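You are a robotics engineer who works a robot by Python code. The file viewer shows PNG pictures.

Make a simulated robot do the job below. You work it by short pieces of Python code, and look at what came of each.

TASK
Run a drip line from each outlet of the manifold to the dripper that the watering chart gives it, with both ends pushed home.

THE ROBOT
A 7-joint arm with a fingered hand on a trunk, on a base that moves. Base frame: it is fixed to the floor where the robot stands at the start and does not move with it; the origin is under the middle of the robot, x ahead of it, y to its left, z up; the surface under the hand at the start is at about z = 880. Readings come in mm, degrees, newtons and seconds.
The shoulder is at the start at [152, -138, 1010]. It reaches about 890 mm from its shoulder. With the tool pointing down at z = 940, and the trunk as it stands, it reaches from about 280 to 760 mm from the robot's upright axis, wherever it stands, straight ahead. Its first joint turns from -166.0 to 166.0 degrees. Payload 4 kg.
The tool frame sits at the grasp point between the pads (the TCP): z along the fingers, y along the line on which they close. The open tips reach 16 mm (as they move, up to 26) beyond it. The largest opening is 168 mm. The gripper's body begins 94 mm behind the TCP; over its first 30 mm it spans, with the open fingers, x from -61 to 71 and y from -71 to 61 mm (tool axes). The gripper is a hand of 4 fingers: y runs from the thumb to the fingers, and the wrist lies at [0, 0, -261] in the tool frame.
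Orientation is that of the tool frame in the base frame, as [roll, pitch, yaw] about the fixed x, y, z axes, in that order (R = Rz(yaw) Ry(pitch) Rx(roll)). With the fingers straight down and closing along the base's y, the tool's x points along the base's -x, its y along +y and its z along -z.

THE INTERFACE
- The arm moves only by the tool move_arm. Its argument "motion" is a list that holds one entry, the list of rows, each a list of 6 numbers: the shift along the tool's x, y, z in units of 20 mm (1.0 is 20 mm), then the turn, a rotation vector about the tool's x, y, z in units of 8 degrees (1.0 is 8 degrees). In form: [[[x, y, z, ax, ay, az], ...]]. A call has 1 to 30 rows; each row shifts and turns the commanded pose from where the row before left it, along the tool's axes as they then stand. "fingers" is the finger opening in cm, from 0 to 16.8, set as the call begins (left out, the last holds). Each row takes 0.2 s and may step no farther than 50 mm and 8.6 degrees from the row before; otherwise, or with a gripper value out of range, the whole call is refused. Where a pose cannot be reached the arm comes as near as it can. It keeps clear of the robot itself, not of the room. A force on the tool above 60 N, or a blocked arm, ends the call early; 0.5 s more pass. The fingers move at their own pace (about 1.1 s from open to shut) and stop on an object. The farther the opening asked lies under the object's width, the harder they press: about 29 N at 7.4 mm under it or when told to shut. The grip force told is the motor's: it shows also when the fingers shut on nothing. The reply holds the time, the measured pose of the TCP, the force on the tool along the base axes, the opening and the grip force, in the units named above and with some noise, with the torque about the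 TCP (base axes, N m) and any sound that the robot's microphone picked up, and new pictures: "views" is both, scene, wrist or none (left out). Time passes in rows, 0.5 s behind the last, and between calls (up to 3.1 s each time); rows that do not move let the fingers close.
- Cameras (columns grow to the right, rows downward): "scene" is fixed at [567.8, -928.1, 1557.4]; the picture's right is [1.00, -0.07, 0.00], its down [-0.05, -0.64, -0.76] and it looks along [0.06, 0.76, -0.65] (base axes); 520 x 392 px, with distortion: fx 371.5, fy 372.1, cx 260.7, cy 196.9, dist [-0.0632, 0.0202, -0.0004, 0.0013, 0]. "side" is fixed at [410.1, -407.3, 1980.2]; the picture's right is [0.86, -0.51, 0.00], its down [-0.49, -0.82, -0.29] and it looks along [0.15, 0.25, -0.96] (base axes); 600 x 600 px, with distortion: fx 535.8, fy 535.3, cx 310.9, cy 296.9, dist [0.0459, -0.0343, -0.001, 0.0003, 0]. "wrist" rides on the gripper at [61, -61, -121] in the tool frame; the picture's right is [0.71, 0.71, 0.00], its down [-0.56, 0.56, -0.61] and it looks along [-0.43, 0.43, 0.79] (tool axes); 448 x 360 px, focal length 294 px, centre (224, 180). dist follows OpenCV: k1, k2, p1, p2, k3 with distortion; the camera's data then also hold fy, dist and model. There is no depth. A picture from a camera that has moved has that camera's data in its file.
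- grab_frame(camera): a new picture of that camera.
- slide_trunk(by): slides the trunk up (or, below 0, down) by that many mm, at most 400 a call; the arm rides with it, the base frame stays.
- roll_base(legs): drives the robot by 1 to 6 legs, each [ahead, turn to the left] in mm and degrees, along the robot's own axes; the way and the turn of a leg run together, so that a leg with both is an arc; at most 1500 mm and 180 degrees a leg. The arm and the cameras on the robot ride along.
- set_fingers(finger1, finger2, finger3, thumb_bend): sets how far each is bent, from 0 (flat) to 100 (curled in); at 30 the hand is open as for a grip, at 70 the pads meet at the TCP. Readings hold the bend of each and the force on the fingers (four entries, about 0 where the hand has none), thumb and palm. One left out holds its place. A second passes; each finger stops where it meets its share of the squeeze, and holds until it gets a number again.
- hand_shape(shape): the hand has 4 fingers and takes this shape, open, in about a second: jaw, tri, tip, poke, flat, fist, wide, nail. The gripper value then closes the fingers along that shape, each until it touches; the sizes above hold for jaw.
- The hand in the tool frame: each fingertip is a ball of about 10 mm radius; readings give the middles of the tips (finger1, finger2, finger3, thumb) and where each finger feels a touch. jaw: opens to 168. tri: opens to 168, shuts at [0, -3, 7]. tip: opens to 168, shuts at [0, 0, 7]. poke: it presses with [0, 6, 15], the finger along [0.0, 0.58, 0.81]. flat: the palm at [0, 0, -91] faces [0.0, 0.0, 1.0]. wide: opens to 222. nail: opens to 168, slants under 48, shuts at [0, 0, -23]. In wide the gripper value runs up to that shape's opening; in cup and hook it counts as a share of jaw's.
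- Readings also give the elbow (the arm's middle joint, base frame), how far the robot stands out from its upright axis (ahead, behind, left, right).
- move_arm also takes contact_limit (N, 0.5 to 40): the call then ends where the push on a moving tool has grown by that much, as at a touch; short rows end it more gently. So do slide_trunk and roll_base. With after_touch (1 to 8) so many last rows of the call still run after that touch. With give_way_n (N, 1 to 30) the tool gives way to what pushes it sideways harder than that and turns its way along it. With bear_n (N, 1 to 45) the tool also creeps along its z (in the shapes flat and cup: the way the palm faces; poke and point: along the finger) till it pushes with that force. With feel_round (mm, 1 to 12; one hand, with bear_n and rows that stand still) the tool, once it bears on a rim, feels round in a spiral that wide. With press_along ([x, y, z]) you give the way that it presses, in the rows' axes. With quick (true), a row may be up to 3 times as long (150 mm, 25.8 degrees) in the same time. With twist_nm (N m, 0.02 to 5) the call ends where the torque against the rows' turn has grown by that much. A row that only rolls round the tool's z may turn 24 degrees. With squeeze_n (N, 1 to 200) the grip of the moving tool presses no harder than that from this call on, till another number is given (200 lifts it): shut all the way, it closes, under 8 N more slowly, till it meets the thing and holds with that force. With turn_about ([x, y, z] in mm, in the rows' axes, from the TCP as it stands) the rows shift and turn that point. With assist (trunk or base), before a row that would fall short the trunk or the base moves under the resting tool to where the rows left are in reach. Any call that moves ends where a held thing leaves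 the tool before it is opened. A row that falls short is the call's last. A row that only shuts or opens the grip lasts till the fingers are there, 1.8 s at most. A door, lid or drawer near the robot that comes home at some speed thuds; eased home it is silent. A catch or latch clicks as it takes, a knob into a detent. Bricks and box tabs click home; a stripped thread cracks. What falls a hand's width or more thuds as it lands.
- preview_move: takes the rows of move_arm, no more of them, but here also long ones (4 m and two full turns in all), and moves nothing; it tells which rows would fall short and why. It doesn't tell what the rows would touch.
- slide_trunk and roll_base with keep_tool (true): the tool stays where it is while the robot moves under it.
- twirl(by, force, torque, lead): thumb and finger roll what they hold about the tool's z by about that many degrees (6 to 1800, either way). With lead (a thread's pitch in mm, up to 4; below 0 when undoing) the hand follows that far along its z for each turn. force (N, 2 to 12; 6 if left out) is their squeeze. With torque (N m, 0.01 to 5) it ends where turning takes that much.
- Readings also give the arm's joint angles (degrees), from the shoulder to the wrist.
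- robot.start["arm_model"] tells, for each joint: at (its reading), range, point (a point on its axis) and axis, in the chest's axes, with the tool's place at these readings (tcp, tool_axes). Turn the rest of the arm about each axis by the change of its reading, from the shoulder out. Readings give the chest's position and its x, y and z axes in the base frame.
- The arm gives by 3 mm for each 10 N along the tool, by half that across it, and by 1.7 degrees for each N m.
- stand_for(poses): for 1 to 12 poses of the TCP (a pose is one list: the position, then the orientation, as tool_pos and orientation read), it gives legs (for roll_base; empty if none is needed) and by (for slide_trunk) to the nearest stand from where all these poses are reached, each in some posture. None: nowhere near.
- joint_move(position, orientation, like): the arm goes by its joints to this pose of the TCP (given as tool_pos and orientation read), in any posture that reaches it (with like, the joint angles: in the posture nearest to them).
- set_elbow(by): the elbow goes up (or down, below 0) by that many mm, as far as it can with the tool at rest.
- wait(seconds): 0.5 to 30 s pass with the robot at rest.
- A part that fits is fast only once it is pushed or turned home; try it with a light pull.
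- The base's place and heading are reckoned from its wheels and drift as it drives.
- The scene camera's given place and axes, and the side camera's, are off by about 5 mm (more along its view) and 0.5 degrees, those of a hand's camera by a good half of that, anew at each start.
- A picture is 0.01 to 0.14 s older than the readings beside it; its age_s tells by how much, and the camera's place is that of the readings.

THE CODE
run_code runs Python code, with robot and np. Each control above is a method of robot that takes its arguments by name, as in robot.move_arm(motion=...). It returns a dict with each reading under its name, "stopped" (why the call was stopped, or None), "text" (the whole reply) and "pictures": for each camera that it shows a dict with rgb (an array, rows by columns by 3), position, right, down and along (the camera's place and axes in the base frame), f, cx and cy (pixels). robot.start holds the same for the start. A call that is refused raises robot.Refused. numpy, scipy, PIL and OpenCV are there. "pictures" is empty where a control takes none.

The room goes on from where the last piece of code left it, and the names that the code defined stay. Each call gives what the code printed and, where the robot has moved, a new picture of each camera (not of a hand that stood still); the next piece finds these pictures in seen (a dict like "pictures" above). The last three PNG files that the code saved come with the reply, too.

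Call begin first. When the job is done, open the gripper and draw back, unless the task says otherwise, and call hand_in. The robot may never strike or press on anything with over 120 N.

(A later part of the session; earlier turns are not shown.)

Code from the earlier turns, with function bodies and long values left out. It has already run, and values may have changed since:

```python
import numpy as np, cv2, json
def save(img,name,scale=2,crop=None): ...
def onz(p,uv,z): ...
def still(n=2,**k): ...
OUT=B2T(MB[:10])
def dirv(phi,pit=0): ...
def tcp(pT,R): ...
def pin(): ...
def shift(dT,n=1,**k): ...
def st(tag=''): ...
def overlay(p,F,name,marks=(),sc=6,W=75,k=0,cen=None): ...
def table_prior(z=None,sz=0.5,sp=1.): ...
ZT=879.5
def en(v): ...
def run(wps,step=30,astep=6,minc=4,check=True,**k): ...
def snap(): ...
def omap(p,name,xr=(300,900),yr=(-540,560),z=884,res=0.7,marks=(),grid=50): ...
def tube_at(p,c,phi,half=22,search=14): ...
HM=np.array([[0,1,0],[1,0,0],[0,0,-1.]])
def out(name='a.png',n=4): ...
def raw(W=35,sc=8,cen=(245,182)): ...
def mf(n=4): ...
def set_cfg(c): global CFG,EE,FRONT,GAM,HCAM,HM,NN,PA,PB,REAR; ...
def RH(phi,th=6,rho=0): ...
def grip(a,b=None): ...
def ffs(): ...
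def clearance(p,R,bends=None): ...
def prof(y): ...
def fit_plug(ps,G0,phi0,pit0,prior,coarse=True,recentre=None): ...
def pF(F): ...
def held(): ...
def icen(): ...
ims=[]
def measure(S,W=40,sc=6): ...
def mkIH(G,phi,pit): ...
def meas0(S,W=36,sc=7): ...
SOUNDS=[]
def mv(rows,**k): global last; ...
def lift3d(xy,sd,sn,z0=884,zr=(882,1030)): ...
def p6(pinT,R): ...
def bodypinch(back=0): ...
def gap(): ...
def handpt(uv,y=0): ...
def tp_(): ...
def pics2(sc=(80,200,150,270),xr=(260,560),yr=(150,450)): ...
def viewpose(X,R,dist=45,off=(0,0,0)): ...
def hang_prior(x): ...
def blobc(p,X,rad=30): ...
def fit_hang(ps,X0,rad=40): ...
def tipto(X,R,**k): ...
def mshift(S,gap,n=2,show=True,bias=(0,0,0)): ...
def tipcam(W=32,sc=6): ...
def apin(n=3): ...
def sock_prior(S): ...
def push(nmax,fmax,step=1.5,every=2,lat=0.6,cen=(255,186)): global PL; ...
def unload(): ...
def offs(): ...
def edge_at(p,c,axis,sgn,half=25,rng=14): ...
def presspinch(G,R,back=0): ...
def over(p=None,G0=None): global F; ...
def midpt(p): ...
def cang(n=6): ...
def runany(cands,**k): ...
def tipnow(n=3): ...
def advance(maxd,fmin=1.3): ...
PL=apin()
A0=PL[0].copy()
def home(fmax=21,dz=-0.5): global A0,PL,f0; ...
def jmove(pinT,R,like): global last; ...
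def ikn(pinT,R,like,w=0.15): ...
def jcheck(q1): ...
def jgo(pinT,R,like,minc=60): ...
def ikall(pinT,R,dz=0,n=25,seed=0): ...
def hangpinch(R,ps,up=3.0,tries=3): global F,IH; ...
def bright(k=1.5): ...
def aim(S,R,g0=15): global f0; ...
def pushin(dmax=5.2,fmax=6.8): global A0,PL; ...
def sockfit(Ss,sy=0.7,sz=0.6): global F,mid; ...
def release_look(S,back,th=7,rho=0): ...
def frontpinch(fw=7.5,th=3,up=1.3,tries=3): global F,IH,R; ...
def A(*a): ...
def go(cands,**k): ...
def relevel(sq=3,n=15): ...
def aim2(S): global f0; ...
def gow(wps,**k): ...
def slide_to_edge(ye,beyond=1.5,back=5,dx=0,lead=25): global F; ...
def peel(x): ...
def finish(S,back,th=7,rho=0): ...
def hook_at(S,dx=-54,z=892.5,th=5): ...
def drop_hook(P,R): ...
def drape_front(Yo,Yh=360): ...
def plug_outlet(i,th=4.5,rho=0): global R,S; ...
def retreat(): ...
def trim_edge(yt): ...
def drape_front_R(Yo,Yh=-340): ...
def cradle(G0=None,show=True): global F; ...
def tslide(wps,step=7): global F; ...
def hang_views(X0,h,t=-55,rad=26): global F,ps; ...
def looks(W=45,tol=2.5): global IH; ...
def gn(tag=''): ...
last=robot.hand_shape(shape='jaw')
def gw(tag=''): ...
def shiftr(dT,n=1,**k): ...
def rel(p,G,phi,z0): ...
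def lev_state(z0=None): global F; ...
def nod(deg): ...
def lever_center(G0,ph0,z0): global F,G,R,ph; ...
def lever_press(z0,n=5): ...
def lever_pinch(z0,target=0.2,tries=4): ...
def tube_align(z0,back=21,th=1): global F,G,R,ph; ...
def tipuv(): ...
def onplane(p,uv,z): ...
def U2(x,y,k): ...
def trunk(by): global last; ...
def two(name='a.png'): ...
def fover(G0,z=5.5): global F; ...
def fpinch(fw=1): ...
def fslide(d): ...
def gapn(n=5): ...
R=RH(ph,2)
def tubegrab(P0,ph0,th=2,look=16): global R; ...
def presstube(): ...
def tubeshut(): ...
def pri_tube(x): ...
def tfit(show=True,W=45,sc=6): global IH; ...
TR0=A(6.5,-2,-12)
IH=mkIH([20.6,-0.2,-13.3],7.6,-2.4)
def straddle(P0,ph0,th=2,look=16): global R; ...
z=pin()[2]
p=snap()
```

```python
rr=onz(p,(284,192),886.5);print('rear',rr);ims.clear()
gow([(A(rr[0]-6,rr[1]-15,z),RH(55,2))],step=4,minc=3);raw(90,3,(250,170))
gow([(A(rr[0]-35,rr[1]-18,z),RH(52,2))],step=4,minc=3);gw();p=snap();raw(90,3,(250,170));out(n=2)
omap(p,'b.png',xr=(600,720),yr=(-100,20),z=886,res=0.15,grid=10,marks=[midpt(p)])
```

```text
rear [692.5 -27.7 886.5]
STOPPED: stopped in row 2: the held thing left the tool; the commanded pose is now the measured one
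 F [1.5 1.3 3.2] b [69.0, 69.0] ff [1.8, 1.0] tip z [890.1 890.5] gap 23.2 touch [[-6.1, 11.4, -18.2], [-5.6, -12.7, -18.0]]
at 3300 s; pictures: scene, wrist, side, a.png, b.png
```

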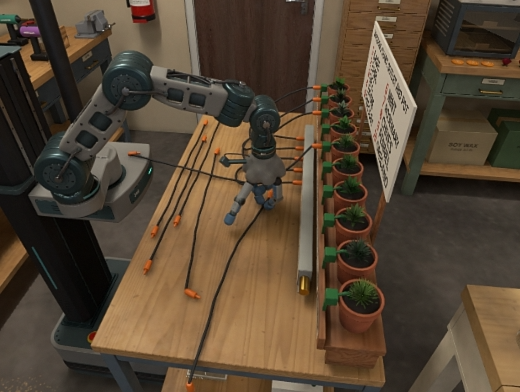

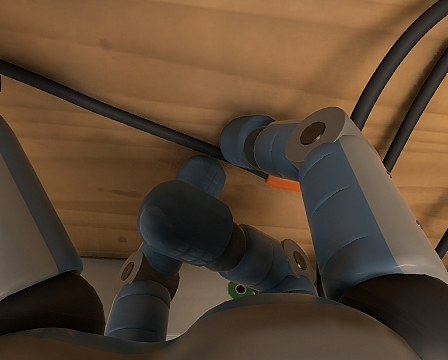

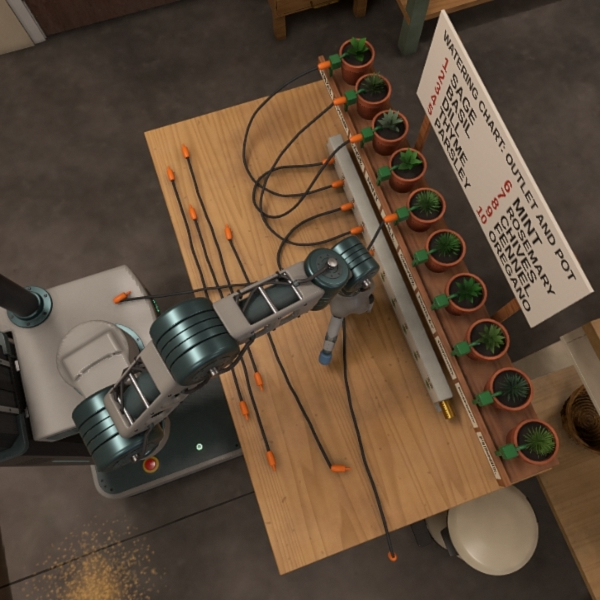

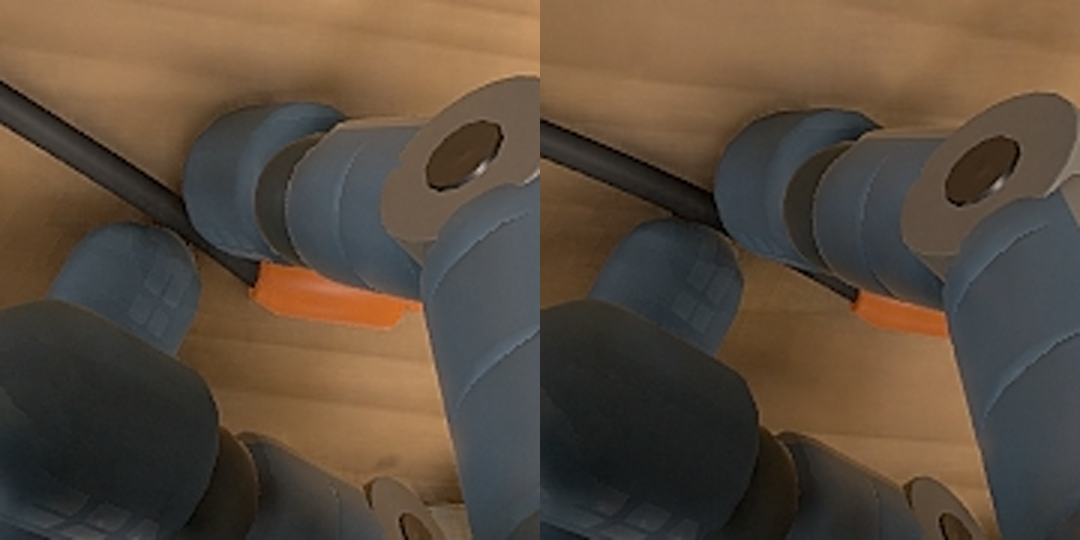

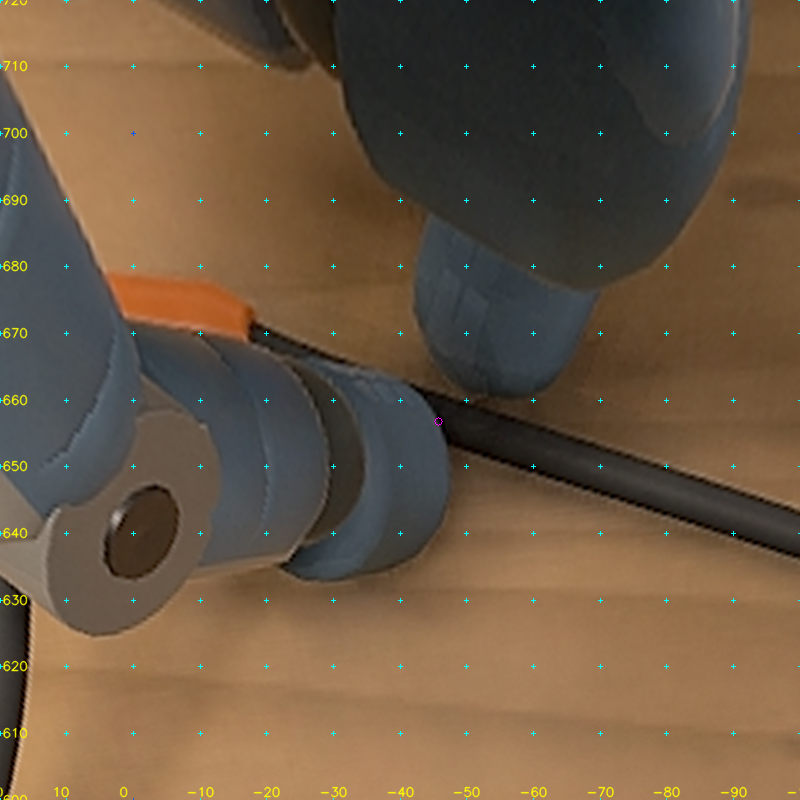

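```python
print(clearance(tcp(A(668,-25,z),RH(85,1)),RH(85,1),[66,100,66,0]));ims.clear()
shift([0,0,0.7]);z=z+0.5;gow([(A(660,-40,z),RH(70,1)),(A(666,-30,z),RH(83,1))],step=4,astep=4,minc=3);gw();p=snap()
F=fit_plug(p,A(670,-4,886.5),85,0,table_prior(sz=0.7,sp=1.5),recentre=False);pF(F);ims.append(overlay(p,F,None,sc=5,W=60));print(rel(p,F['G'],F['phi'],ZT).round(1));out()
```

```text
(19.5, 'f3', 'manifold')
 F [-1.  -1.6  5.1] b [69.0, 69.0] ff [3.2, 1.8] tip z [890.6 890.3] gap 23.6 touch [[-6.3, 11.6, -17.6], [-5.7, -11.4, -18.8]]
G [676.   -5.  886.5] phi 85.5 pit 0.5 rms 0.19 n 117
[[ -26.3   17.    11.7]
 [ -51.4    6.4   71. ]
 [ -28.4   -6.5   11.3]
 [-153.6   10.9   31.7]]
at 3306 s; pictures: scene, wrist, side, a.png
```

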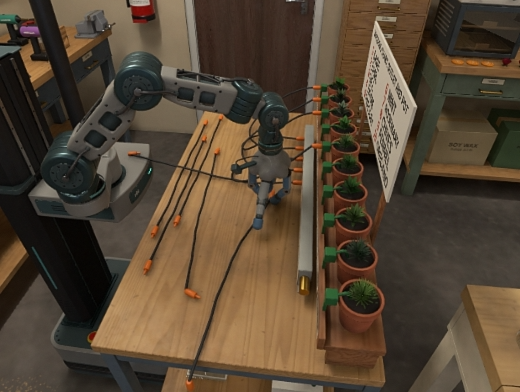

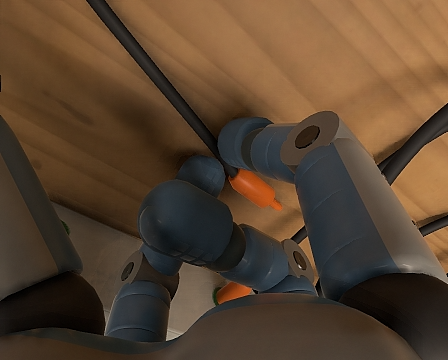

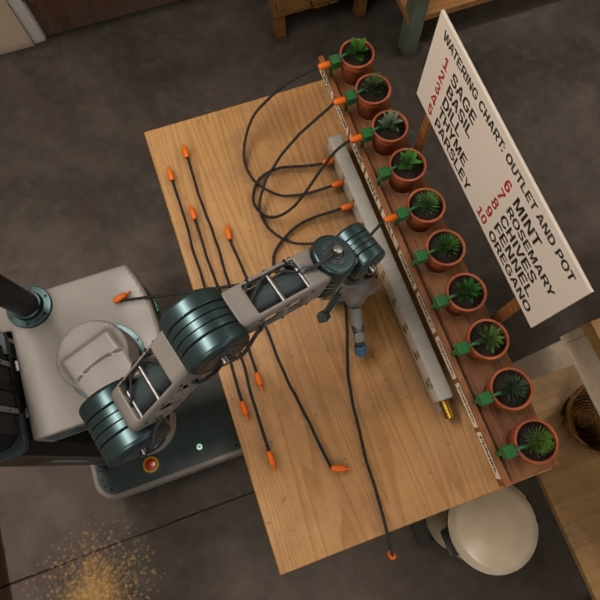

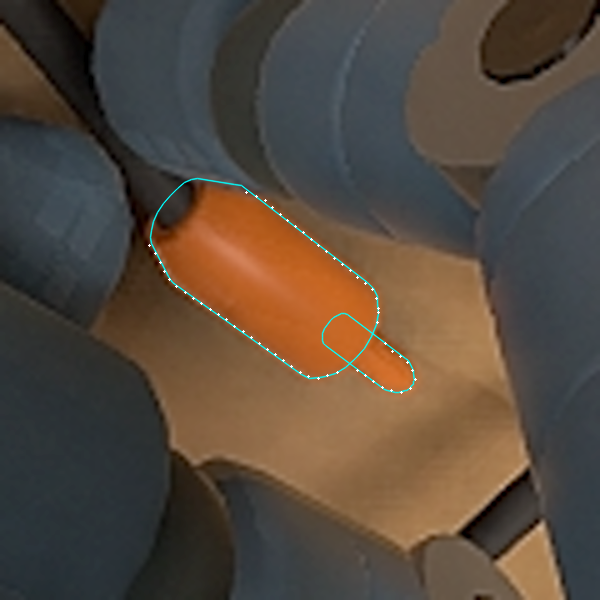

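```python
def closeup(back=20.5,tries=3):
    "fingers astride the tube on the table: get back mm behind the plug's middle"
    global F
    for i in range(tries):
        p=snap();F=fit_plug(p,F['G'],F['phi'],0,table_prior(sz=0.7,sp=1.5),recentre=False);r=rel(p,F['G'],F['phi'],ZT);m=(r[0]+r[2])/2;ph=F['phi']
        print('   rel',m.round(1),'phi %.1f rms %.2f'%(ph,F['rms']))
        if abs(m[0]+back)<0.9 and abs(m[1])<0.9: break
        shiftr(dirv(ph)*(-back-m[0])-dirv(ph+90)*m[1],n=3)
    ims.append(overlay(p,F,None,sc=5,W=50));return p
def tshut(b=71.5):
    global IH,TR0
    p=snap();tp,Rr=p['tool'];G_=HM@Rr.T@(F['G']-tp);d_=HM@Rr.T@F['d']
    IH=mkIH(G_,np.degrees(np.arctan2(d_[1],d_[0])),np.degrees(np.arcsin(d_[2])));TR0=G_-d_*14;print('   rear in hand',TR0)
    still(1,squeeze_n=200);grip(69);grip(b);gw('shut')
ims.clear();shift([0,0,1.2]);grip(68);closeup();gw();tshut();TR0[1]=(HM@np.array(last['fingertips'])[[PA,PB]].mean(0))[1];tfit(sc=5,W=50)
shiftr([0,-10,18],n=6);robot.wait(seconds=0.5);tfit(sc=5,W=50);gw();out(n=3)
```

```text
rel [-26.    4.9  12.9] phi 85.3 rms 0.20
   rel [-19.9   1.9  11.4] phi 88.1 rms 0.18
   rel [-19.6   2.2  11.3] phi 88.6 rms 0.18
STOPPED: stopped in row 3: the held thing left the tool; the commanded pose is now the measured one
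 F [-0.4  0.3  0.9] b [68.0, 69.0] ff [0.4, 0.2] tip z [892.3 892. ] gap 26.0 touch []
   rear in hand [  6.7   0.4 -11.5]
shut F [ 0.1 -0.4  0.9] b [70.0, 71.0] ff [0.9, 0.4] tip z [891.4 893.3] gap 18.5 touch [[-0.6, 7.2, -14.0], [6.0, -2.0, -7.8]]
STOPPED: stopped in row 1: the held thing left the tool; the commanded pose is now the measured one
    hand: tip [42.1  3.   3.8] yaw 2.7 pit 22.4 rms 0.20 n 97 gap 14.2
no fit
 F [0.5 0.4 0. ] b [70.0, 71.0] ff [0.0, 0.1] tip z [907.8 908.5] gap 17.3 touch []
at 3323 s; pictures: scene, wrist, side, a.png
```

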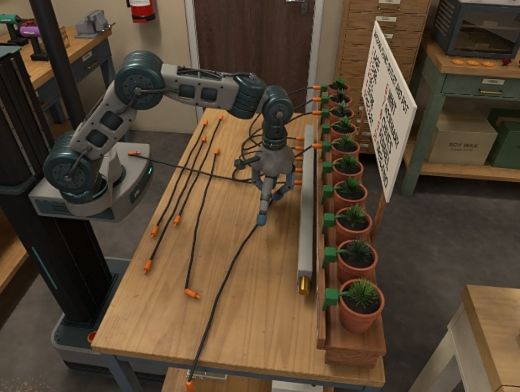

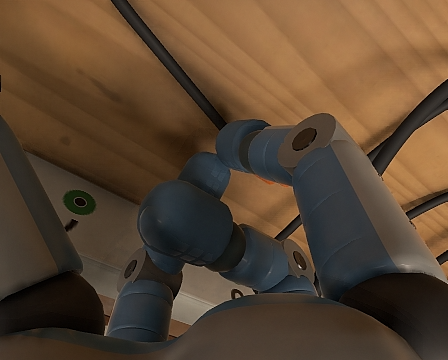

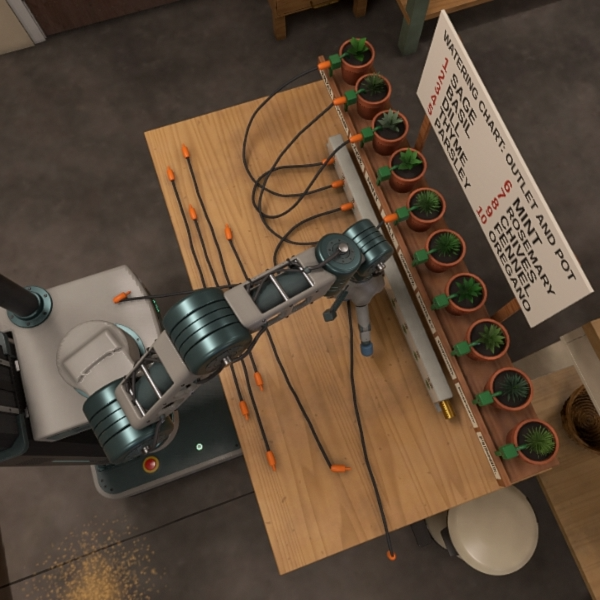

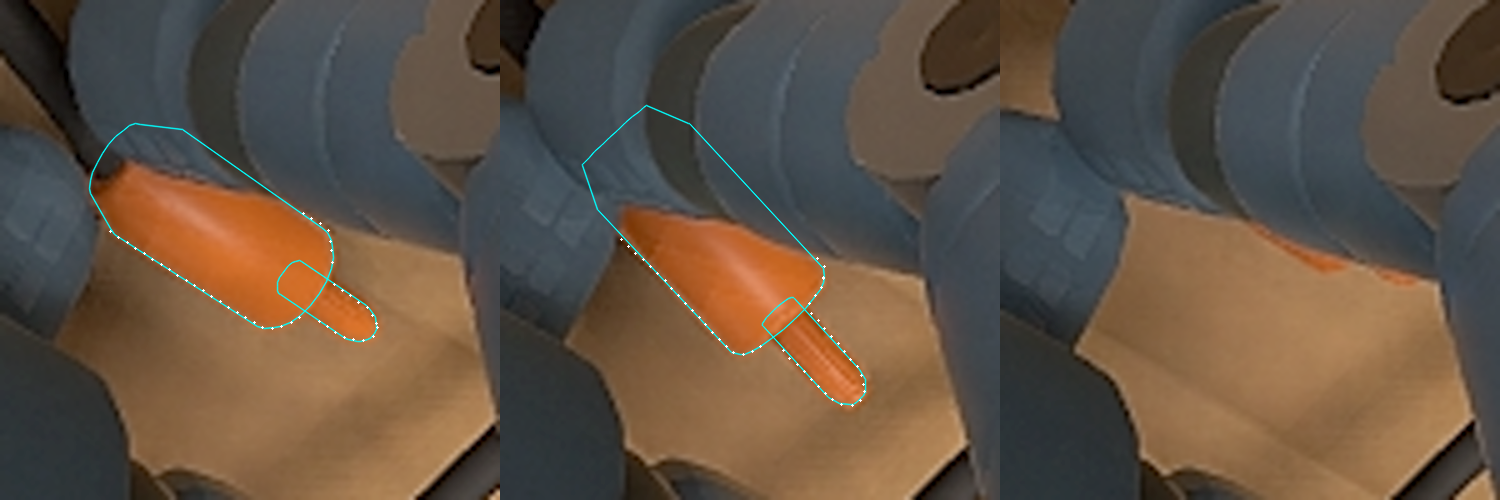

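```python
ims.clear();raw(90,3,(250,170));grip(64);p=snap();F=fit_plug(p,F['G'],F['phi'],0,table_prior(sz=0.7,sp=1.5),recentre=False);pF(F);ims.append(overlay(p,F,None,sc=5,W=54));print(rel(p,F['G'],F['phi'],ZT).round(1));out()
```

```text
G [677.5  -4.5 886.3] phi 88.3 pit -0.2 rms 0.17 n 95
[[ -28.9   22.7   30.2]
 [ -54.6    2.7   89.4]
 [ -31.9  -20.5   29.7]
 [-156.2   12.    49.1]]
at 3324 s; pictures: scene, wrist, side, a.png
```

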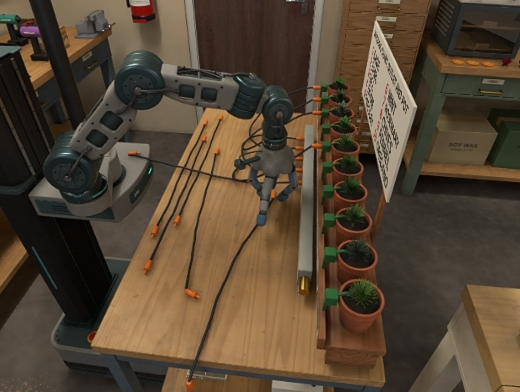

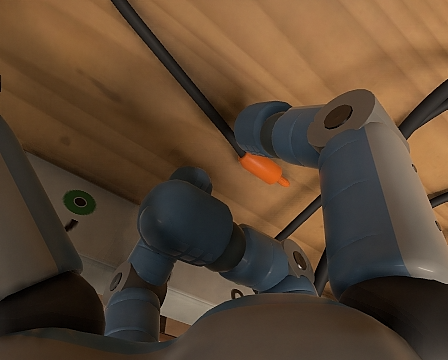

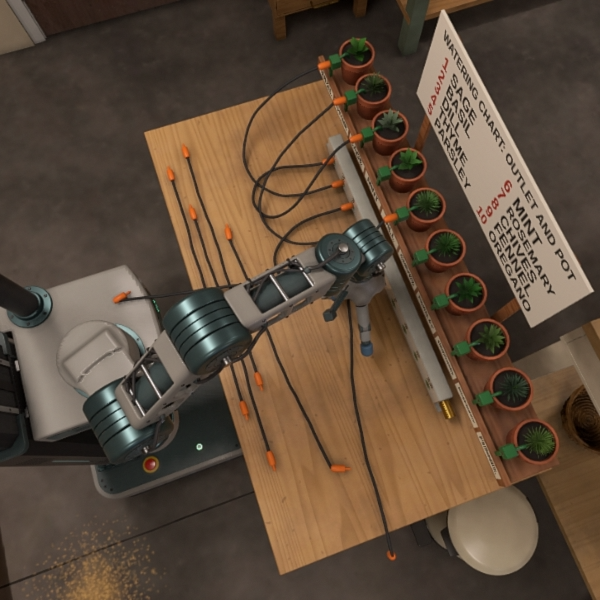

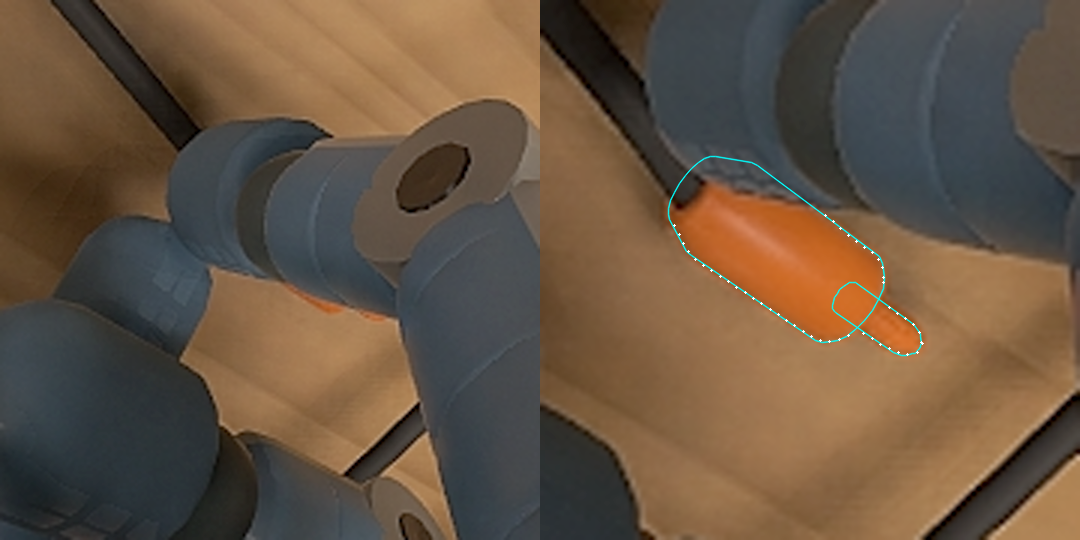

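```python
ims.clear();go([(pin(),RH(86,1))],astep=2);G=F['G'];p=snap();r=rel(p,G,F['phi'],ZT);m=(r[0]+r[2])/2;ph=F['phi']
shift(dirv(ph)*(-22-m[0])-dirv(ph+90)*(m[1]-0.8)+[0,0,16-m[2]],n=4);grip(67);shift([0,0,-5],n=8,contact_limit=1.8);gw('down')
closeup(22,tries=2)
def tshut():
    global IH,TR0
    p=snap();tp,Rr=p['tool'];G_=HM@Rr.T@(F['G']-tp);d_=HM@Rr.T@F['d']
    IH=mkIH(G_,np.degrees(np.arctan2(d_[1],d_[0])),np.degrees(np.arcsin(d_[2])));TR0=G_-d_*14;print('   rear in hand',TR0)
    still(1,squeeze_n=200);grip(69);grip(72);gw('72');grip(100);gw('shut');TR0[1]=(HM@np.array(last['fingertips'])[[PA,PB]].mean(0))[1]
tshut();tfit(sc=5,W=50);shiftr([0,-10,18],n=6);robot.wait(seconds=0.5);tfit(sc=5,W=50);gw();out(n=3)
```

```text
down F [-0.1 -0.9  2.6] b [67.0, 67.0] ff [1.3, 1.4] tip z [891.4 891.8] gap 31.5 touch [[-6.0, 16.3, -18.0], [-6.1, -16.6, -18.2]]
STOPPED: stopped in row 1: the held thing left the tool; the commanded pose is now the measured one
   rel [-21.9   3.   13.2] phi 88.8 rms 0.21
   rel [-22.    0.1  13. ] phi 88.6 rms 0.16
   rear in hand [  7.5   0.3 -12.5]
72 F [ 0.  -0.1 -0. ] b [70.0, 70.0] ff [0.1, 0.2] tip z [890.8 890.9] gap 22.1 touch []
shut F [-0.1 -0.1 -0.1] b [70.0, 70.0] ff [0.2, 0.0] tip z [891.5 890.9] gap 18.5 touch []
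    hand: tip [ 48.8   0.9 -13.8] yaw 2.3 pit -1.9 rms 0.15 n 78 gap 18.5
    hand: tip [ 48.7   1.5 -12.3] yaw 3.1 pit 0.2 rms 0.18 n 81 gap 18.5
 F [-0.3  0.  -0.1] b [70.0, 70.0] ff [0.5, 0.0] tip z [909.1 908.5] gap 18.5 touch [[6.1, 3.1, -9.2]]
at 3338 s; pictures: scene, wrist, side, a.png
```

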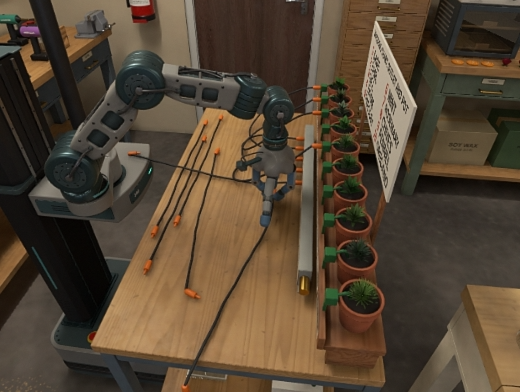

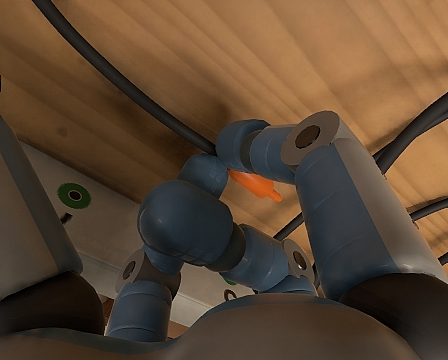

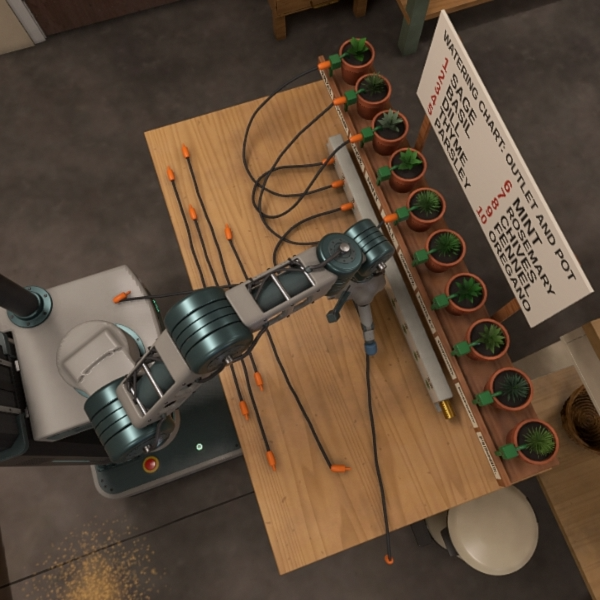

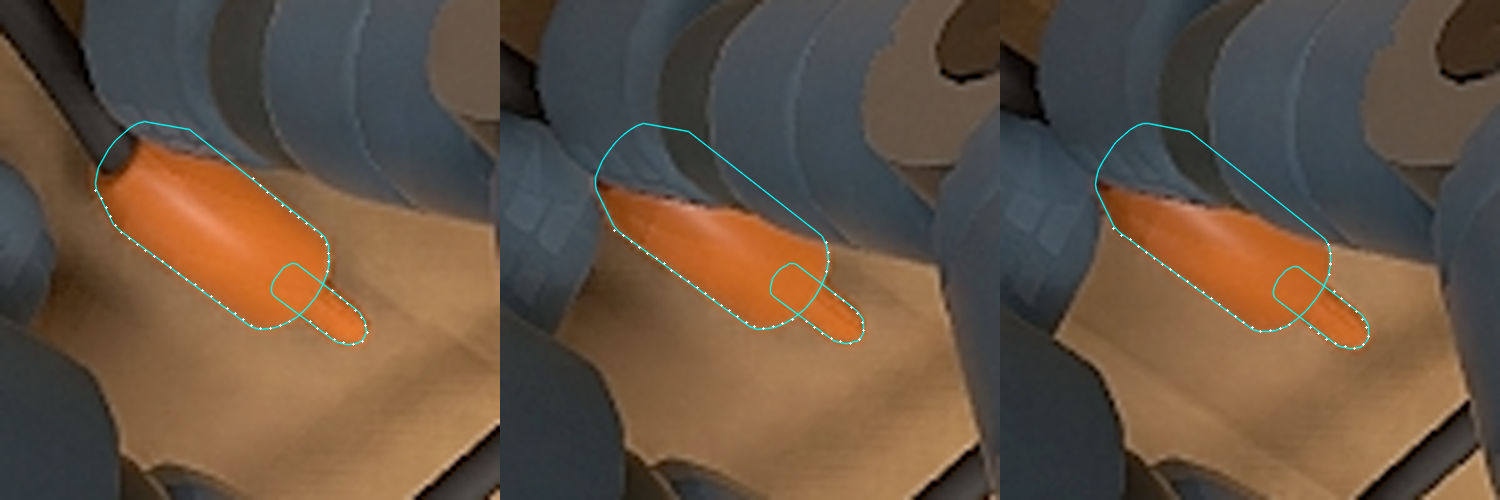

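```python
ims.clear();S=OUT[5]+[2,-0.3,-0.7];R=RH(0,2)
gow([(A(665,-70,912),RH(70,2)),(A(665,-80,915),RH(30,2)),(A(672,-70,913),RH(0,2))],step=8,astep=4,contact_limit=4);tfit(sc=5,W=50)
R=RH(-IH['phi'],max(-5,2-IH['pit']*0.7))
gow([tipto(S+[-22,-10,0],R),tipto(S+[-12,0,0],R)],step=5,contact_limit=3,minc=2);tfit(sc=5,W=50);gw();mshift(S,None);out(n=3)
```

```text
hand: tip [ 47.7   3.9 -14.6] yaw 5.9 pit -2.6 rms 0.24 n 63 gap 19.0
    hand: tip [ 48.5   4.1 -16.8] yaw 6.0 pit -5.9 rms 0.31 n 69 gap 19.0
 F [-0.4 -0.4 -0.1] b [71.0, 70.0] ff [1.1, 0.0] tip z [911.4 910.8] gap 19.0 touch [[4.9, 4.3, -9.0]]
   tip-socket [-11.9   0.3  -1.5] yaw -0.2 pit -2.0 S-model [ 0.  -1.1  0.5] score 27
at 3350 s; pictures: scene, wrist, side, a.png
```

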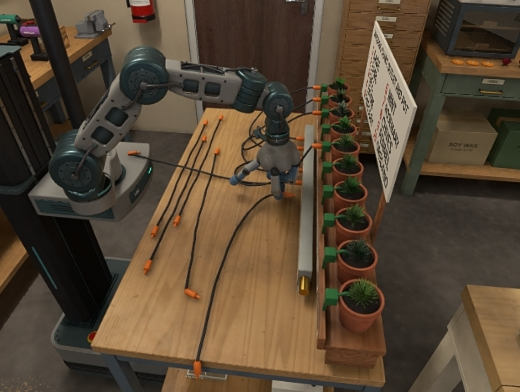

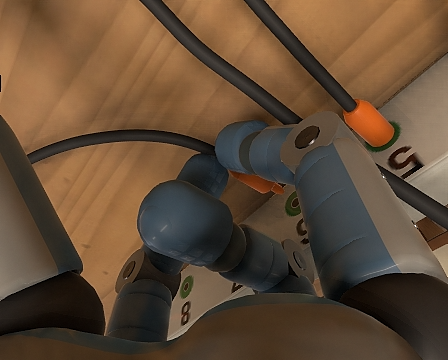

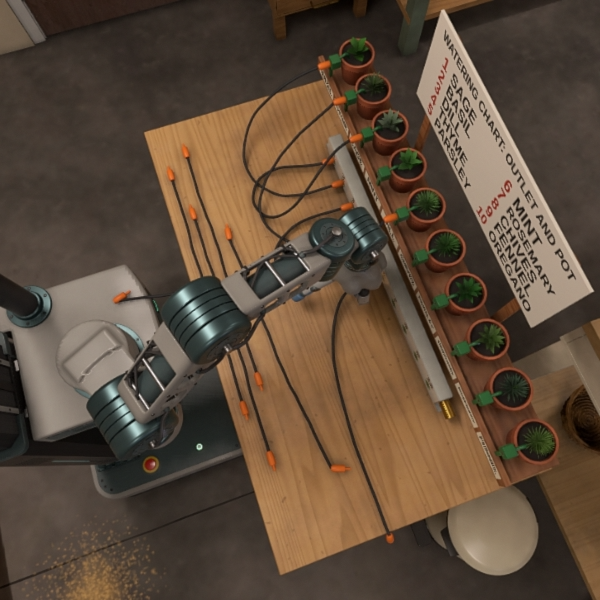

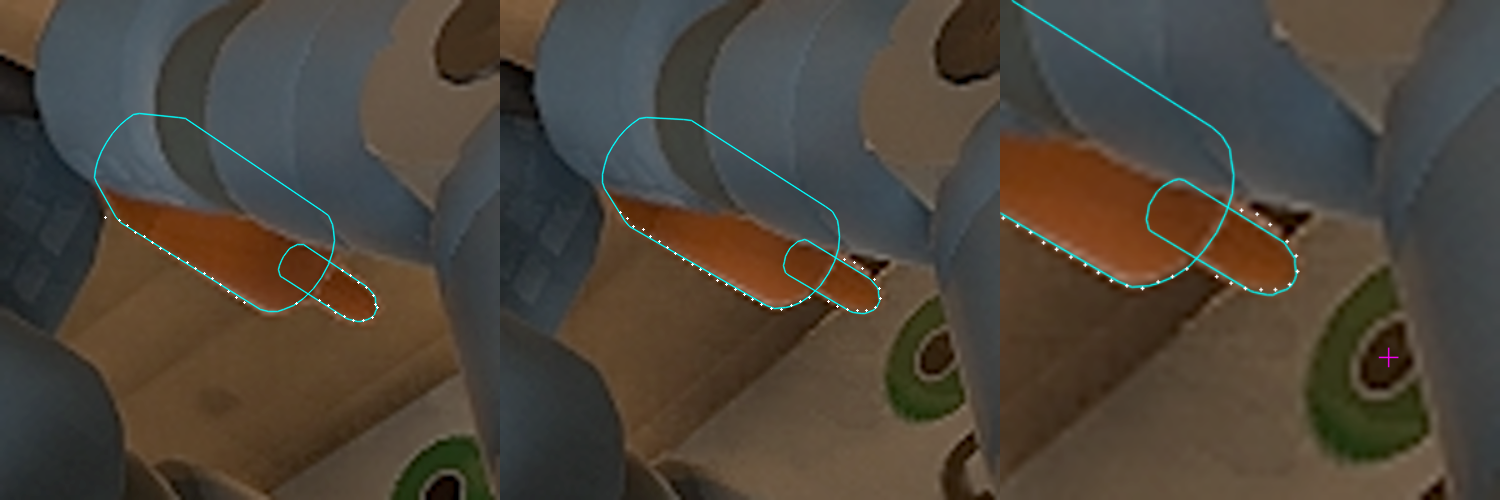

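```python
ims.clear();mshift(S,6,show=False);tfit(show=False);mshift(S,3.0);f0=mf(3)
for i in range(4):
    shift([2.2,0,0],n=3);f=mf(3)-f0;print(i,'tip-S',tipnow(2)-S,'F',f,ffs(),gap()[0]);raw(32,6,(268,188))
    if f[0]<-1.5: break
out(n=4)
```

```text
tip-socket [-11.8   0.2  -1.4] yaw -0.2 pit -2.0 S-model [ 0.  -1.1  0.5] score 25
    hand: tip [ 47.9   4.8 -16.1] yaw 7.5 pit -5.0 rms 0.30 n 72 gap 19.0
   tip-socket [-6.4  0.8  0.9] yaw 1.3 pit -1.2 S-model [ 0.  -0.2 -1.2] score 31
0 tip-S [-0.3 -1.4 -0.4] F [ 0.3 -0.2  0.2] [1.0, 0.0] 19.0
1 tip-S [ 0.9 -0.5 -0.2] F [ 0.1 -0.1  0.6] [1.0, 0.0] 19.0
2 tip-S [ 2.9 -0.2 -0.9] F [ 0.1 -0.2  0.1] [1.0, 0.0] 19.0
3 tip-S [ 4.5 -0.4 -1.2] F [-1.9 -0.3  0. ] [0.8, 0.1] 19.0
at 3363 s; pictures: scene, wrist, side, a.png
```

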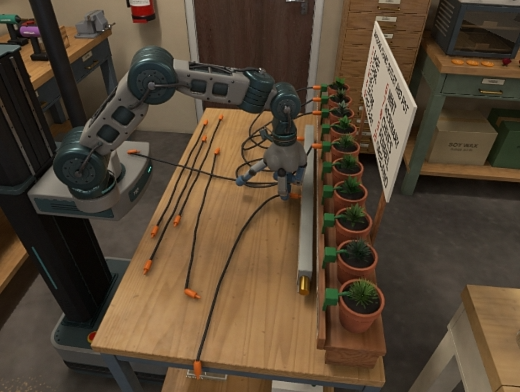

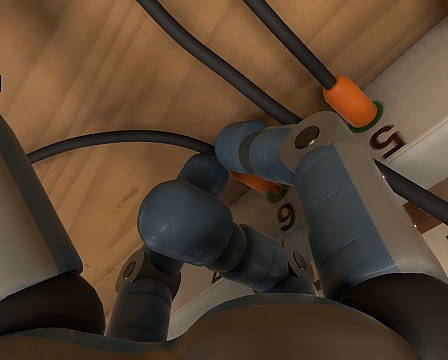

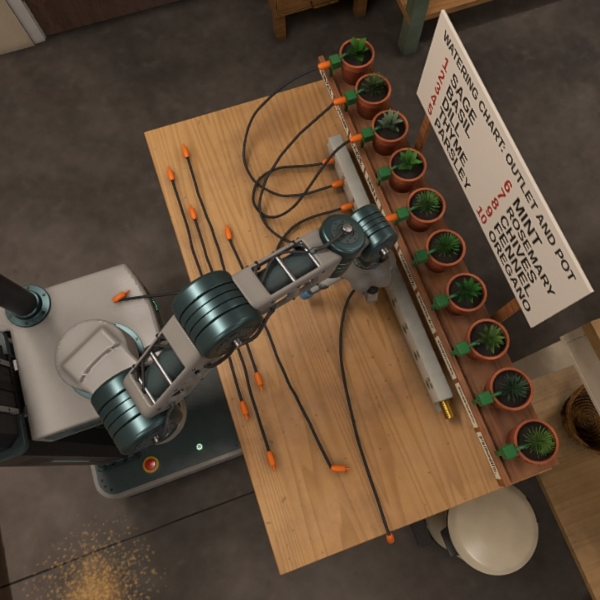

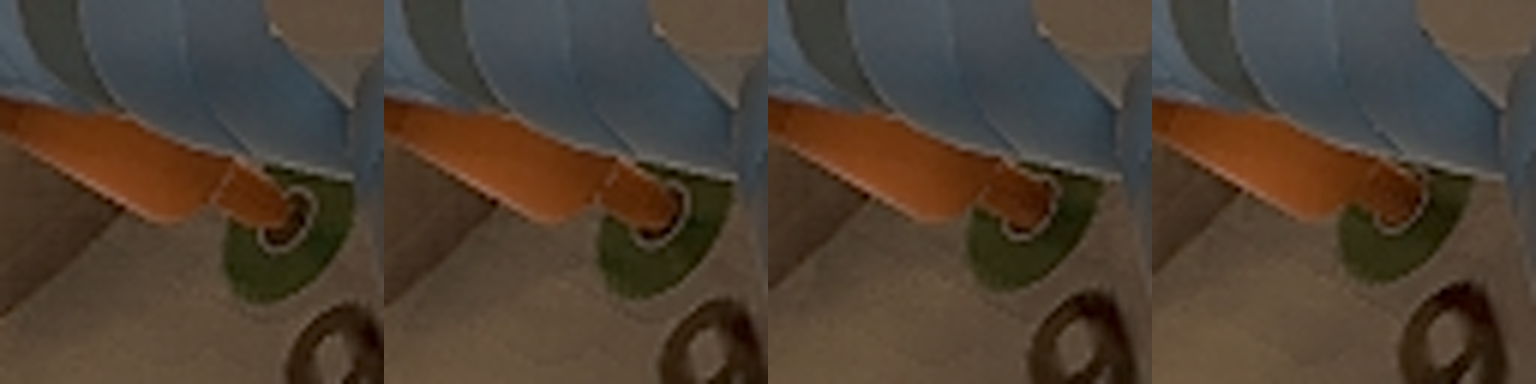

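```python
def tpush(fmax=19,dmax=11,n=14):
    global PL,A0
    PL=apin();A0=PL[0].copy();n0=len(SOUNDS);snapped=False
    for i in range(n):
        P_,f=PL;e=P_-A0;c=np.clip(-0.6*e[1:]*(np.abs(e[1:])>0.4),-1,1)
        r=shift([1.5,c[0],c[1]],n=2);PL=apin(2);P_,f=PL
        print('  in',(P_-A0).round(1),'F',(f-f0).round(1),gap()[0],ffs())
        if i%3==2: raw(32,6,(268,188))
        snapped=any('snap' in s_[1] for s_ in SOUNDS[n0:])
        if f0[0]-f[0]>(12.5 if snapped else fmax) or (P_-A0)[0]>dmax: break
    raw(32,6,(268,188));return snapped
ims.clear();print(tpush(fmax=8,dmax=6));out()
```

```text
in [ 2.  -0.6  0.8] F [-3.5 -0.4  0.2] 19.0 [0.9, 0.1]
  in [1.6 1.2 0.1] F [-4.1 -0.5  0.1] 19.0 [1.1, 0.1]
  in [ 4.4 -0.3  1.4] F [-3.5 -0.3  0.3] 19.0 [1.0, 0.1]
  in [ 5.7  0.7 -2.5] F [-5.4 -0.7  0.1] 19.0 [1.4, 0.0]
  in [ 5.3  0.9 -0.8] F [-7.  -0.7  0.3] 19.0 [1.6, 0.5]
  in [ 5.9 -1.2  0.3] F [-8.3 -0.7  0.4] 19.0 [1.9, 0.6]
False
at 3375 s; pictures: scene, wrist, side, a.png
```

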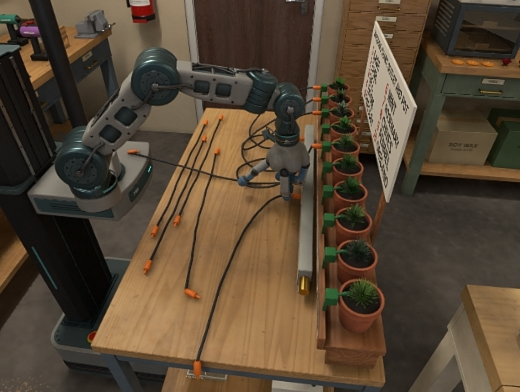

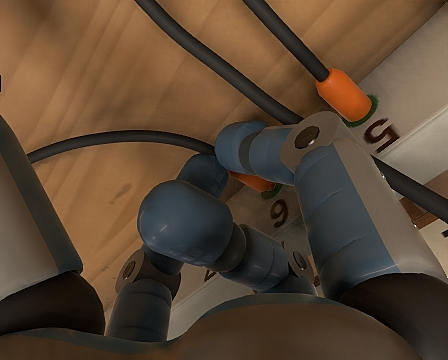

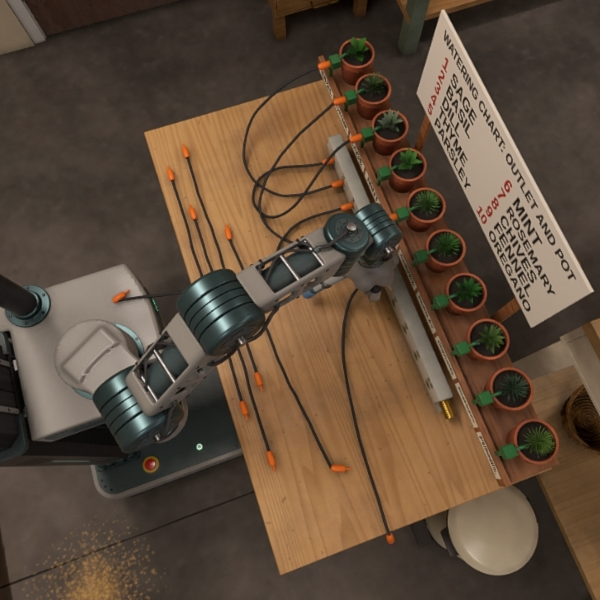

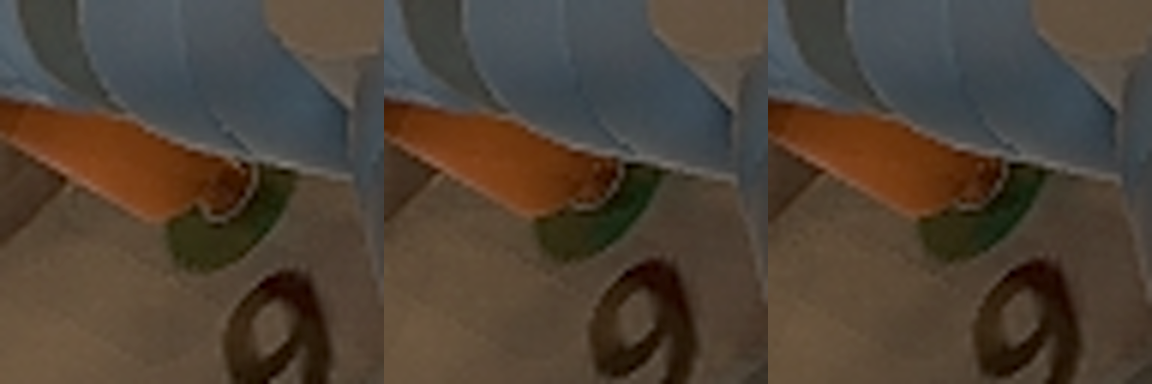

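```python
ims.clear();ok=tpush(fmax=19,dmax=9);print(ok);out()
```

```text
in [ 1.   0.5 -0.5] F [-10.1  -0.2   0.4] 19.0 [2.4, 0.7]
  in [ 2.8  0.2 -1.2] F [-11.4  -0.3   0.6] 17.9 [2.8, 1.1]
   >> heard: snap
  in [7.2 0.9 1. ] F [-5.4  0.6  0.3] 12.6 [8.1, 7.4]
  in [7.4 0.8 1. ] F [-7.9  0.7  0.8] 12.6 [9.2, 8.1]
  in [ 8.5 -0.5  0.9] F [-9.6  1.8  1.9] 12.6 [11.5, 8.4]
  in [10.  -0.1  0.8] F [-9.5  0.6  2.5] 12.6 [9.4, 10.2]
True
at 3392 s; pictures: scene, wrist, side, a.png
```

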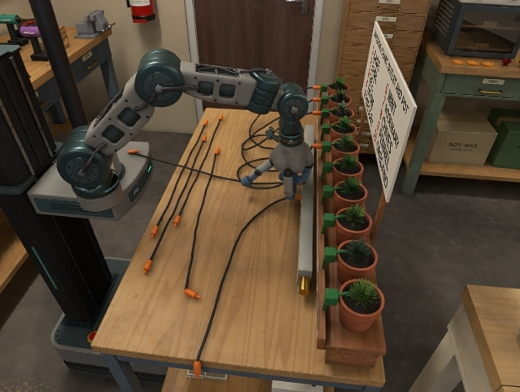

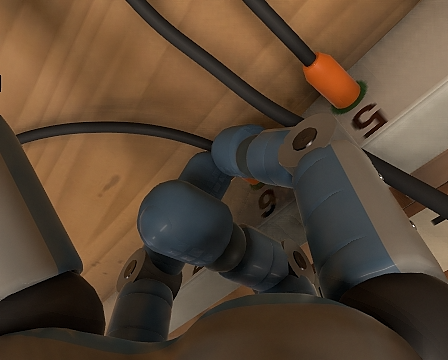

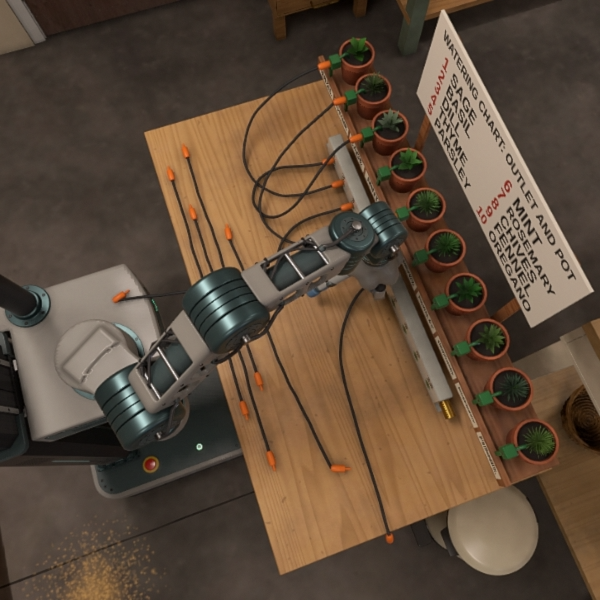

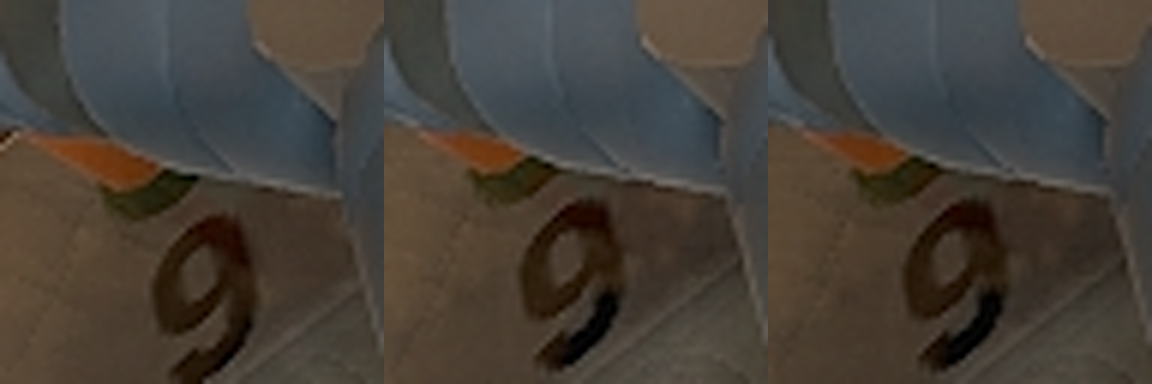

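```python
def tdone(S,th=3,rho=0):
    f=mf(2)-f0;shift([min(-2,f[0]*0.55),0,0.5],n=2);grip(66);grip(62)
    run([(S+[-42,0,12],RH(0,th,rho))],step=4,astep=2,minc=-4,check=False)
    sockfit(S,sy=1.5,sz=1.2);print('G-S',F['G']-S)
ims.clear();tdone(S);out();shift([-15,-30,20],n=6,contact_limit=4);go([(A(640,-130,1000),RH(-20,4))],step=15,contact_limit=4);st();pics2(sc=(160,392,120,352),xr=(400,800),yr=(-600,-200))
```

```text
G [739.  -21.7 905. ] phi 0.8 pit -0.4 rms 0.16 n 97
G-mid [ 26.8  -0.4 -12.2]
G-S [-16.7  -0.2  -0.2]
 pin [ 639.1 -133.1 1001.8] F [-0.1 -0.   0.6] bend [62.0, 100.0, 62.0, 0.0] ff [0.0, 0.1, 0.0, 0.0, 0.0, 0.0] j [72, -78, 20, 85, 6, 71, 21] chest 1071.8
at 3411 s; pictures: scene, wrist, side, a.png
```

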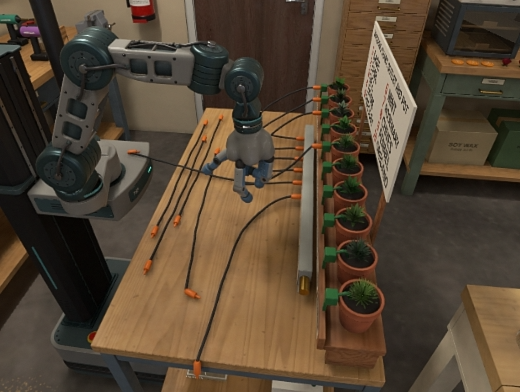

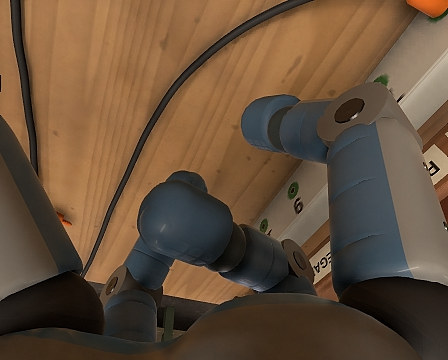

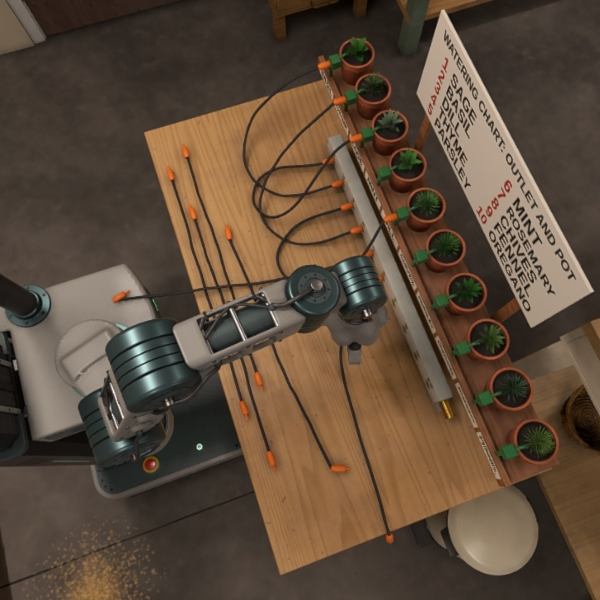

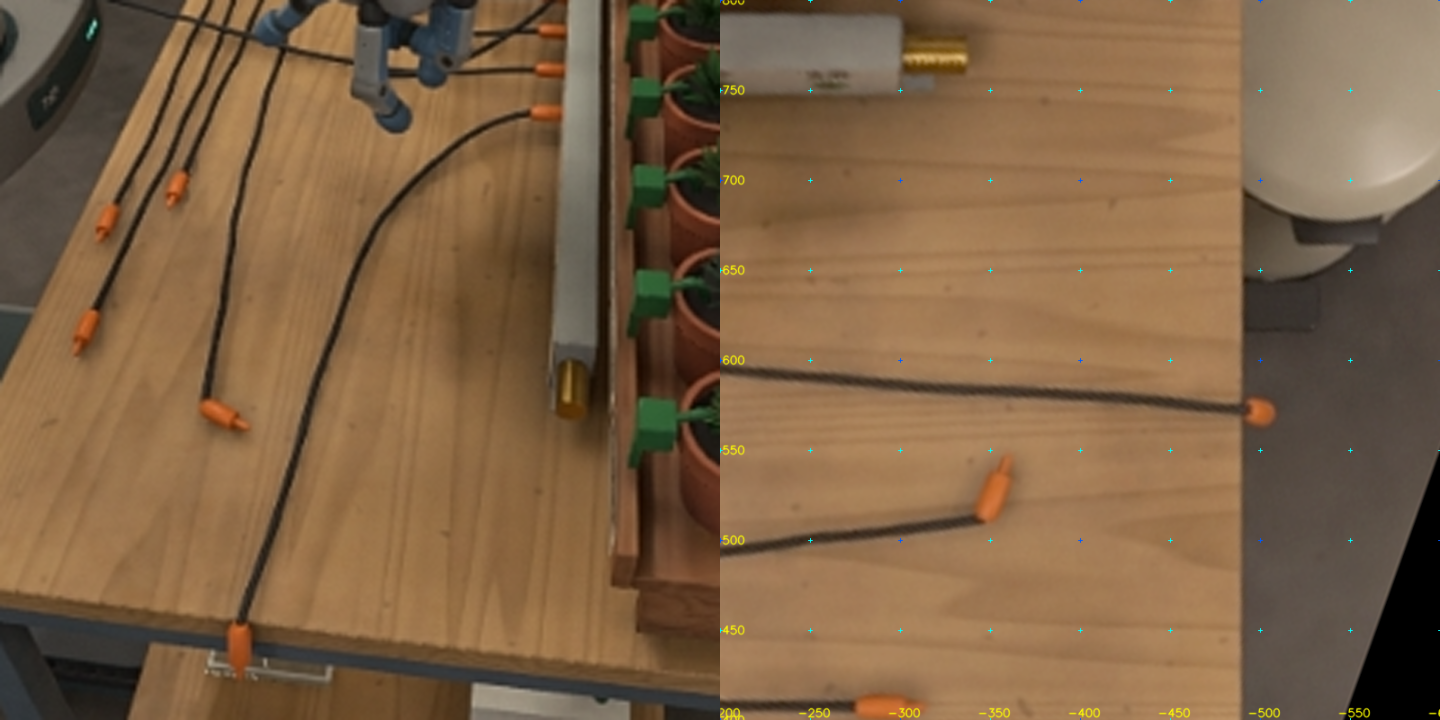

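```python
trunk(16)
go([(A(598,-190,960),RH(-95,3))],step=20,astep=6,contact_limit=4);ims.clear();straddle((594,-200),-94)
shiftr([-40,5,0],n=8);shiftr([-35,10,0],n=7);gw();sd,sn=pics2(sc=(160,392,120,352),xr=(400,800),yr=(-520,-120));st()
```

```text
trunk pin [ 639.2 -130.5 1016.3] F [0.5 0.1 0.3] bend [62.0, 100.0, 62.0, 0.0] ff [0.0, 0.0, 0.0, 0.1, 0.1, 0.1] j [75, -81, 22, 82, 6, 72, 21] chest 1089.2  
(array([ 605.1, -184.7,  882.5]), np.float64(-100.29336255337172), 0.36264094821565446, 13)
down F [ 0.8 -0.   1.4] b [69.0, 68.0] ff [0.0, 1.1] tip z [890.8 891.4] gap 24.9 touch [[-5.7, -12.3, -18.5]]
 F [6.2 1.3 5.3] b [66.0, 69.0] ff [0.1, 0.0] tip z [892.3 891.9] gap 29.2 touch []
 pin [ 531.1 -184.5  893. ] F [6.2 1.3 5.3] bend [66.0, 100.0, 69.0, 0.0] ff [0.1, 0.0, 0.0, 0.0, 0.0, 0.1] j [96, -95, 24, 107, 3, 48, 91] chest 1096.0
at 3438 s; pictures: scene, wrist, side, a.png
```

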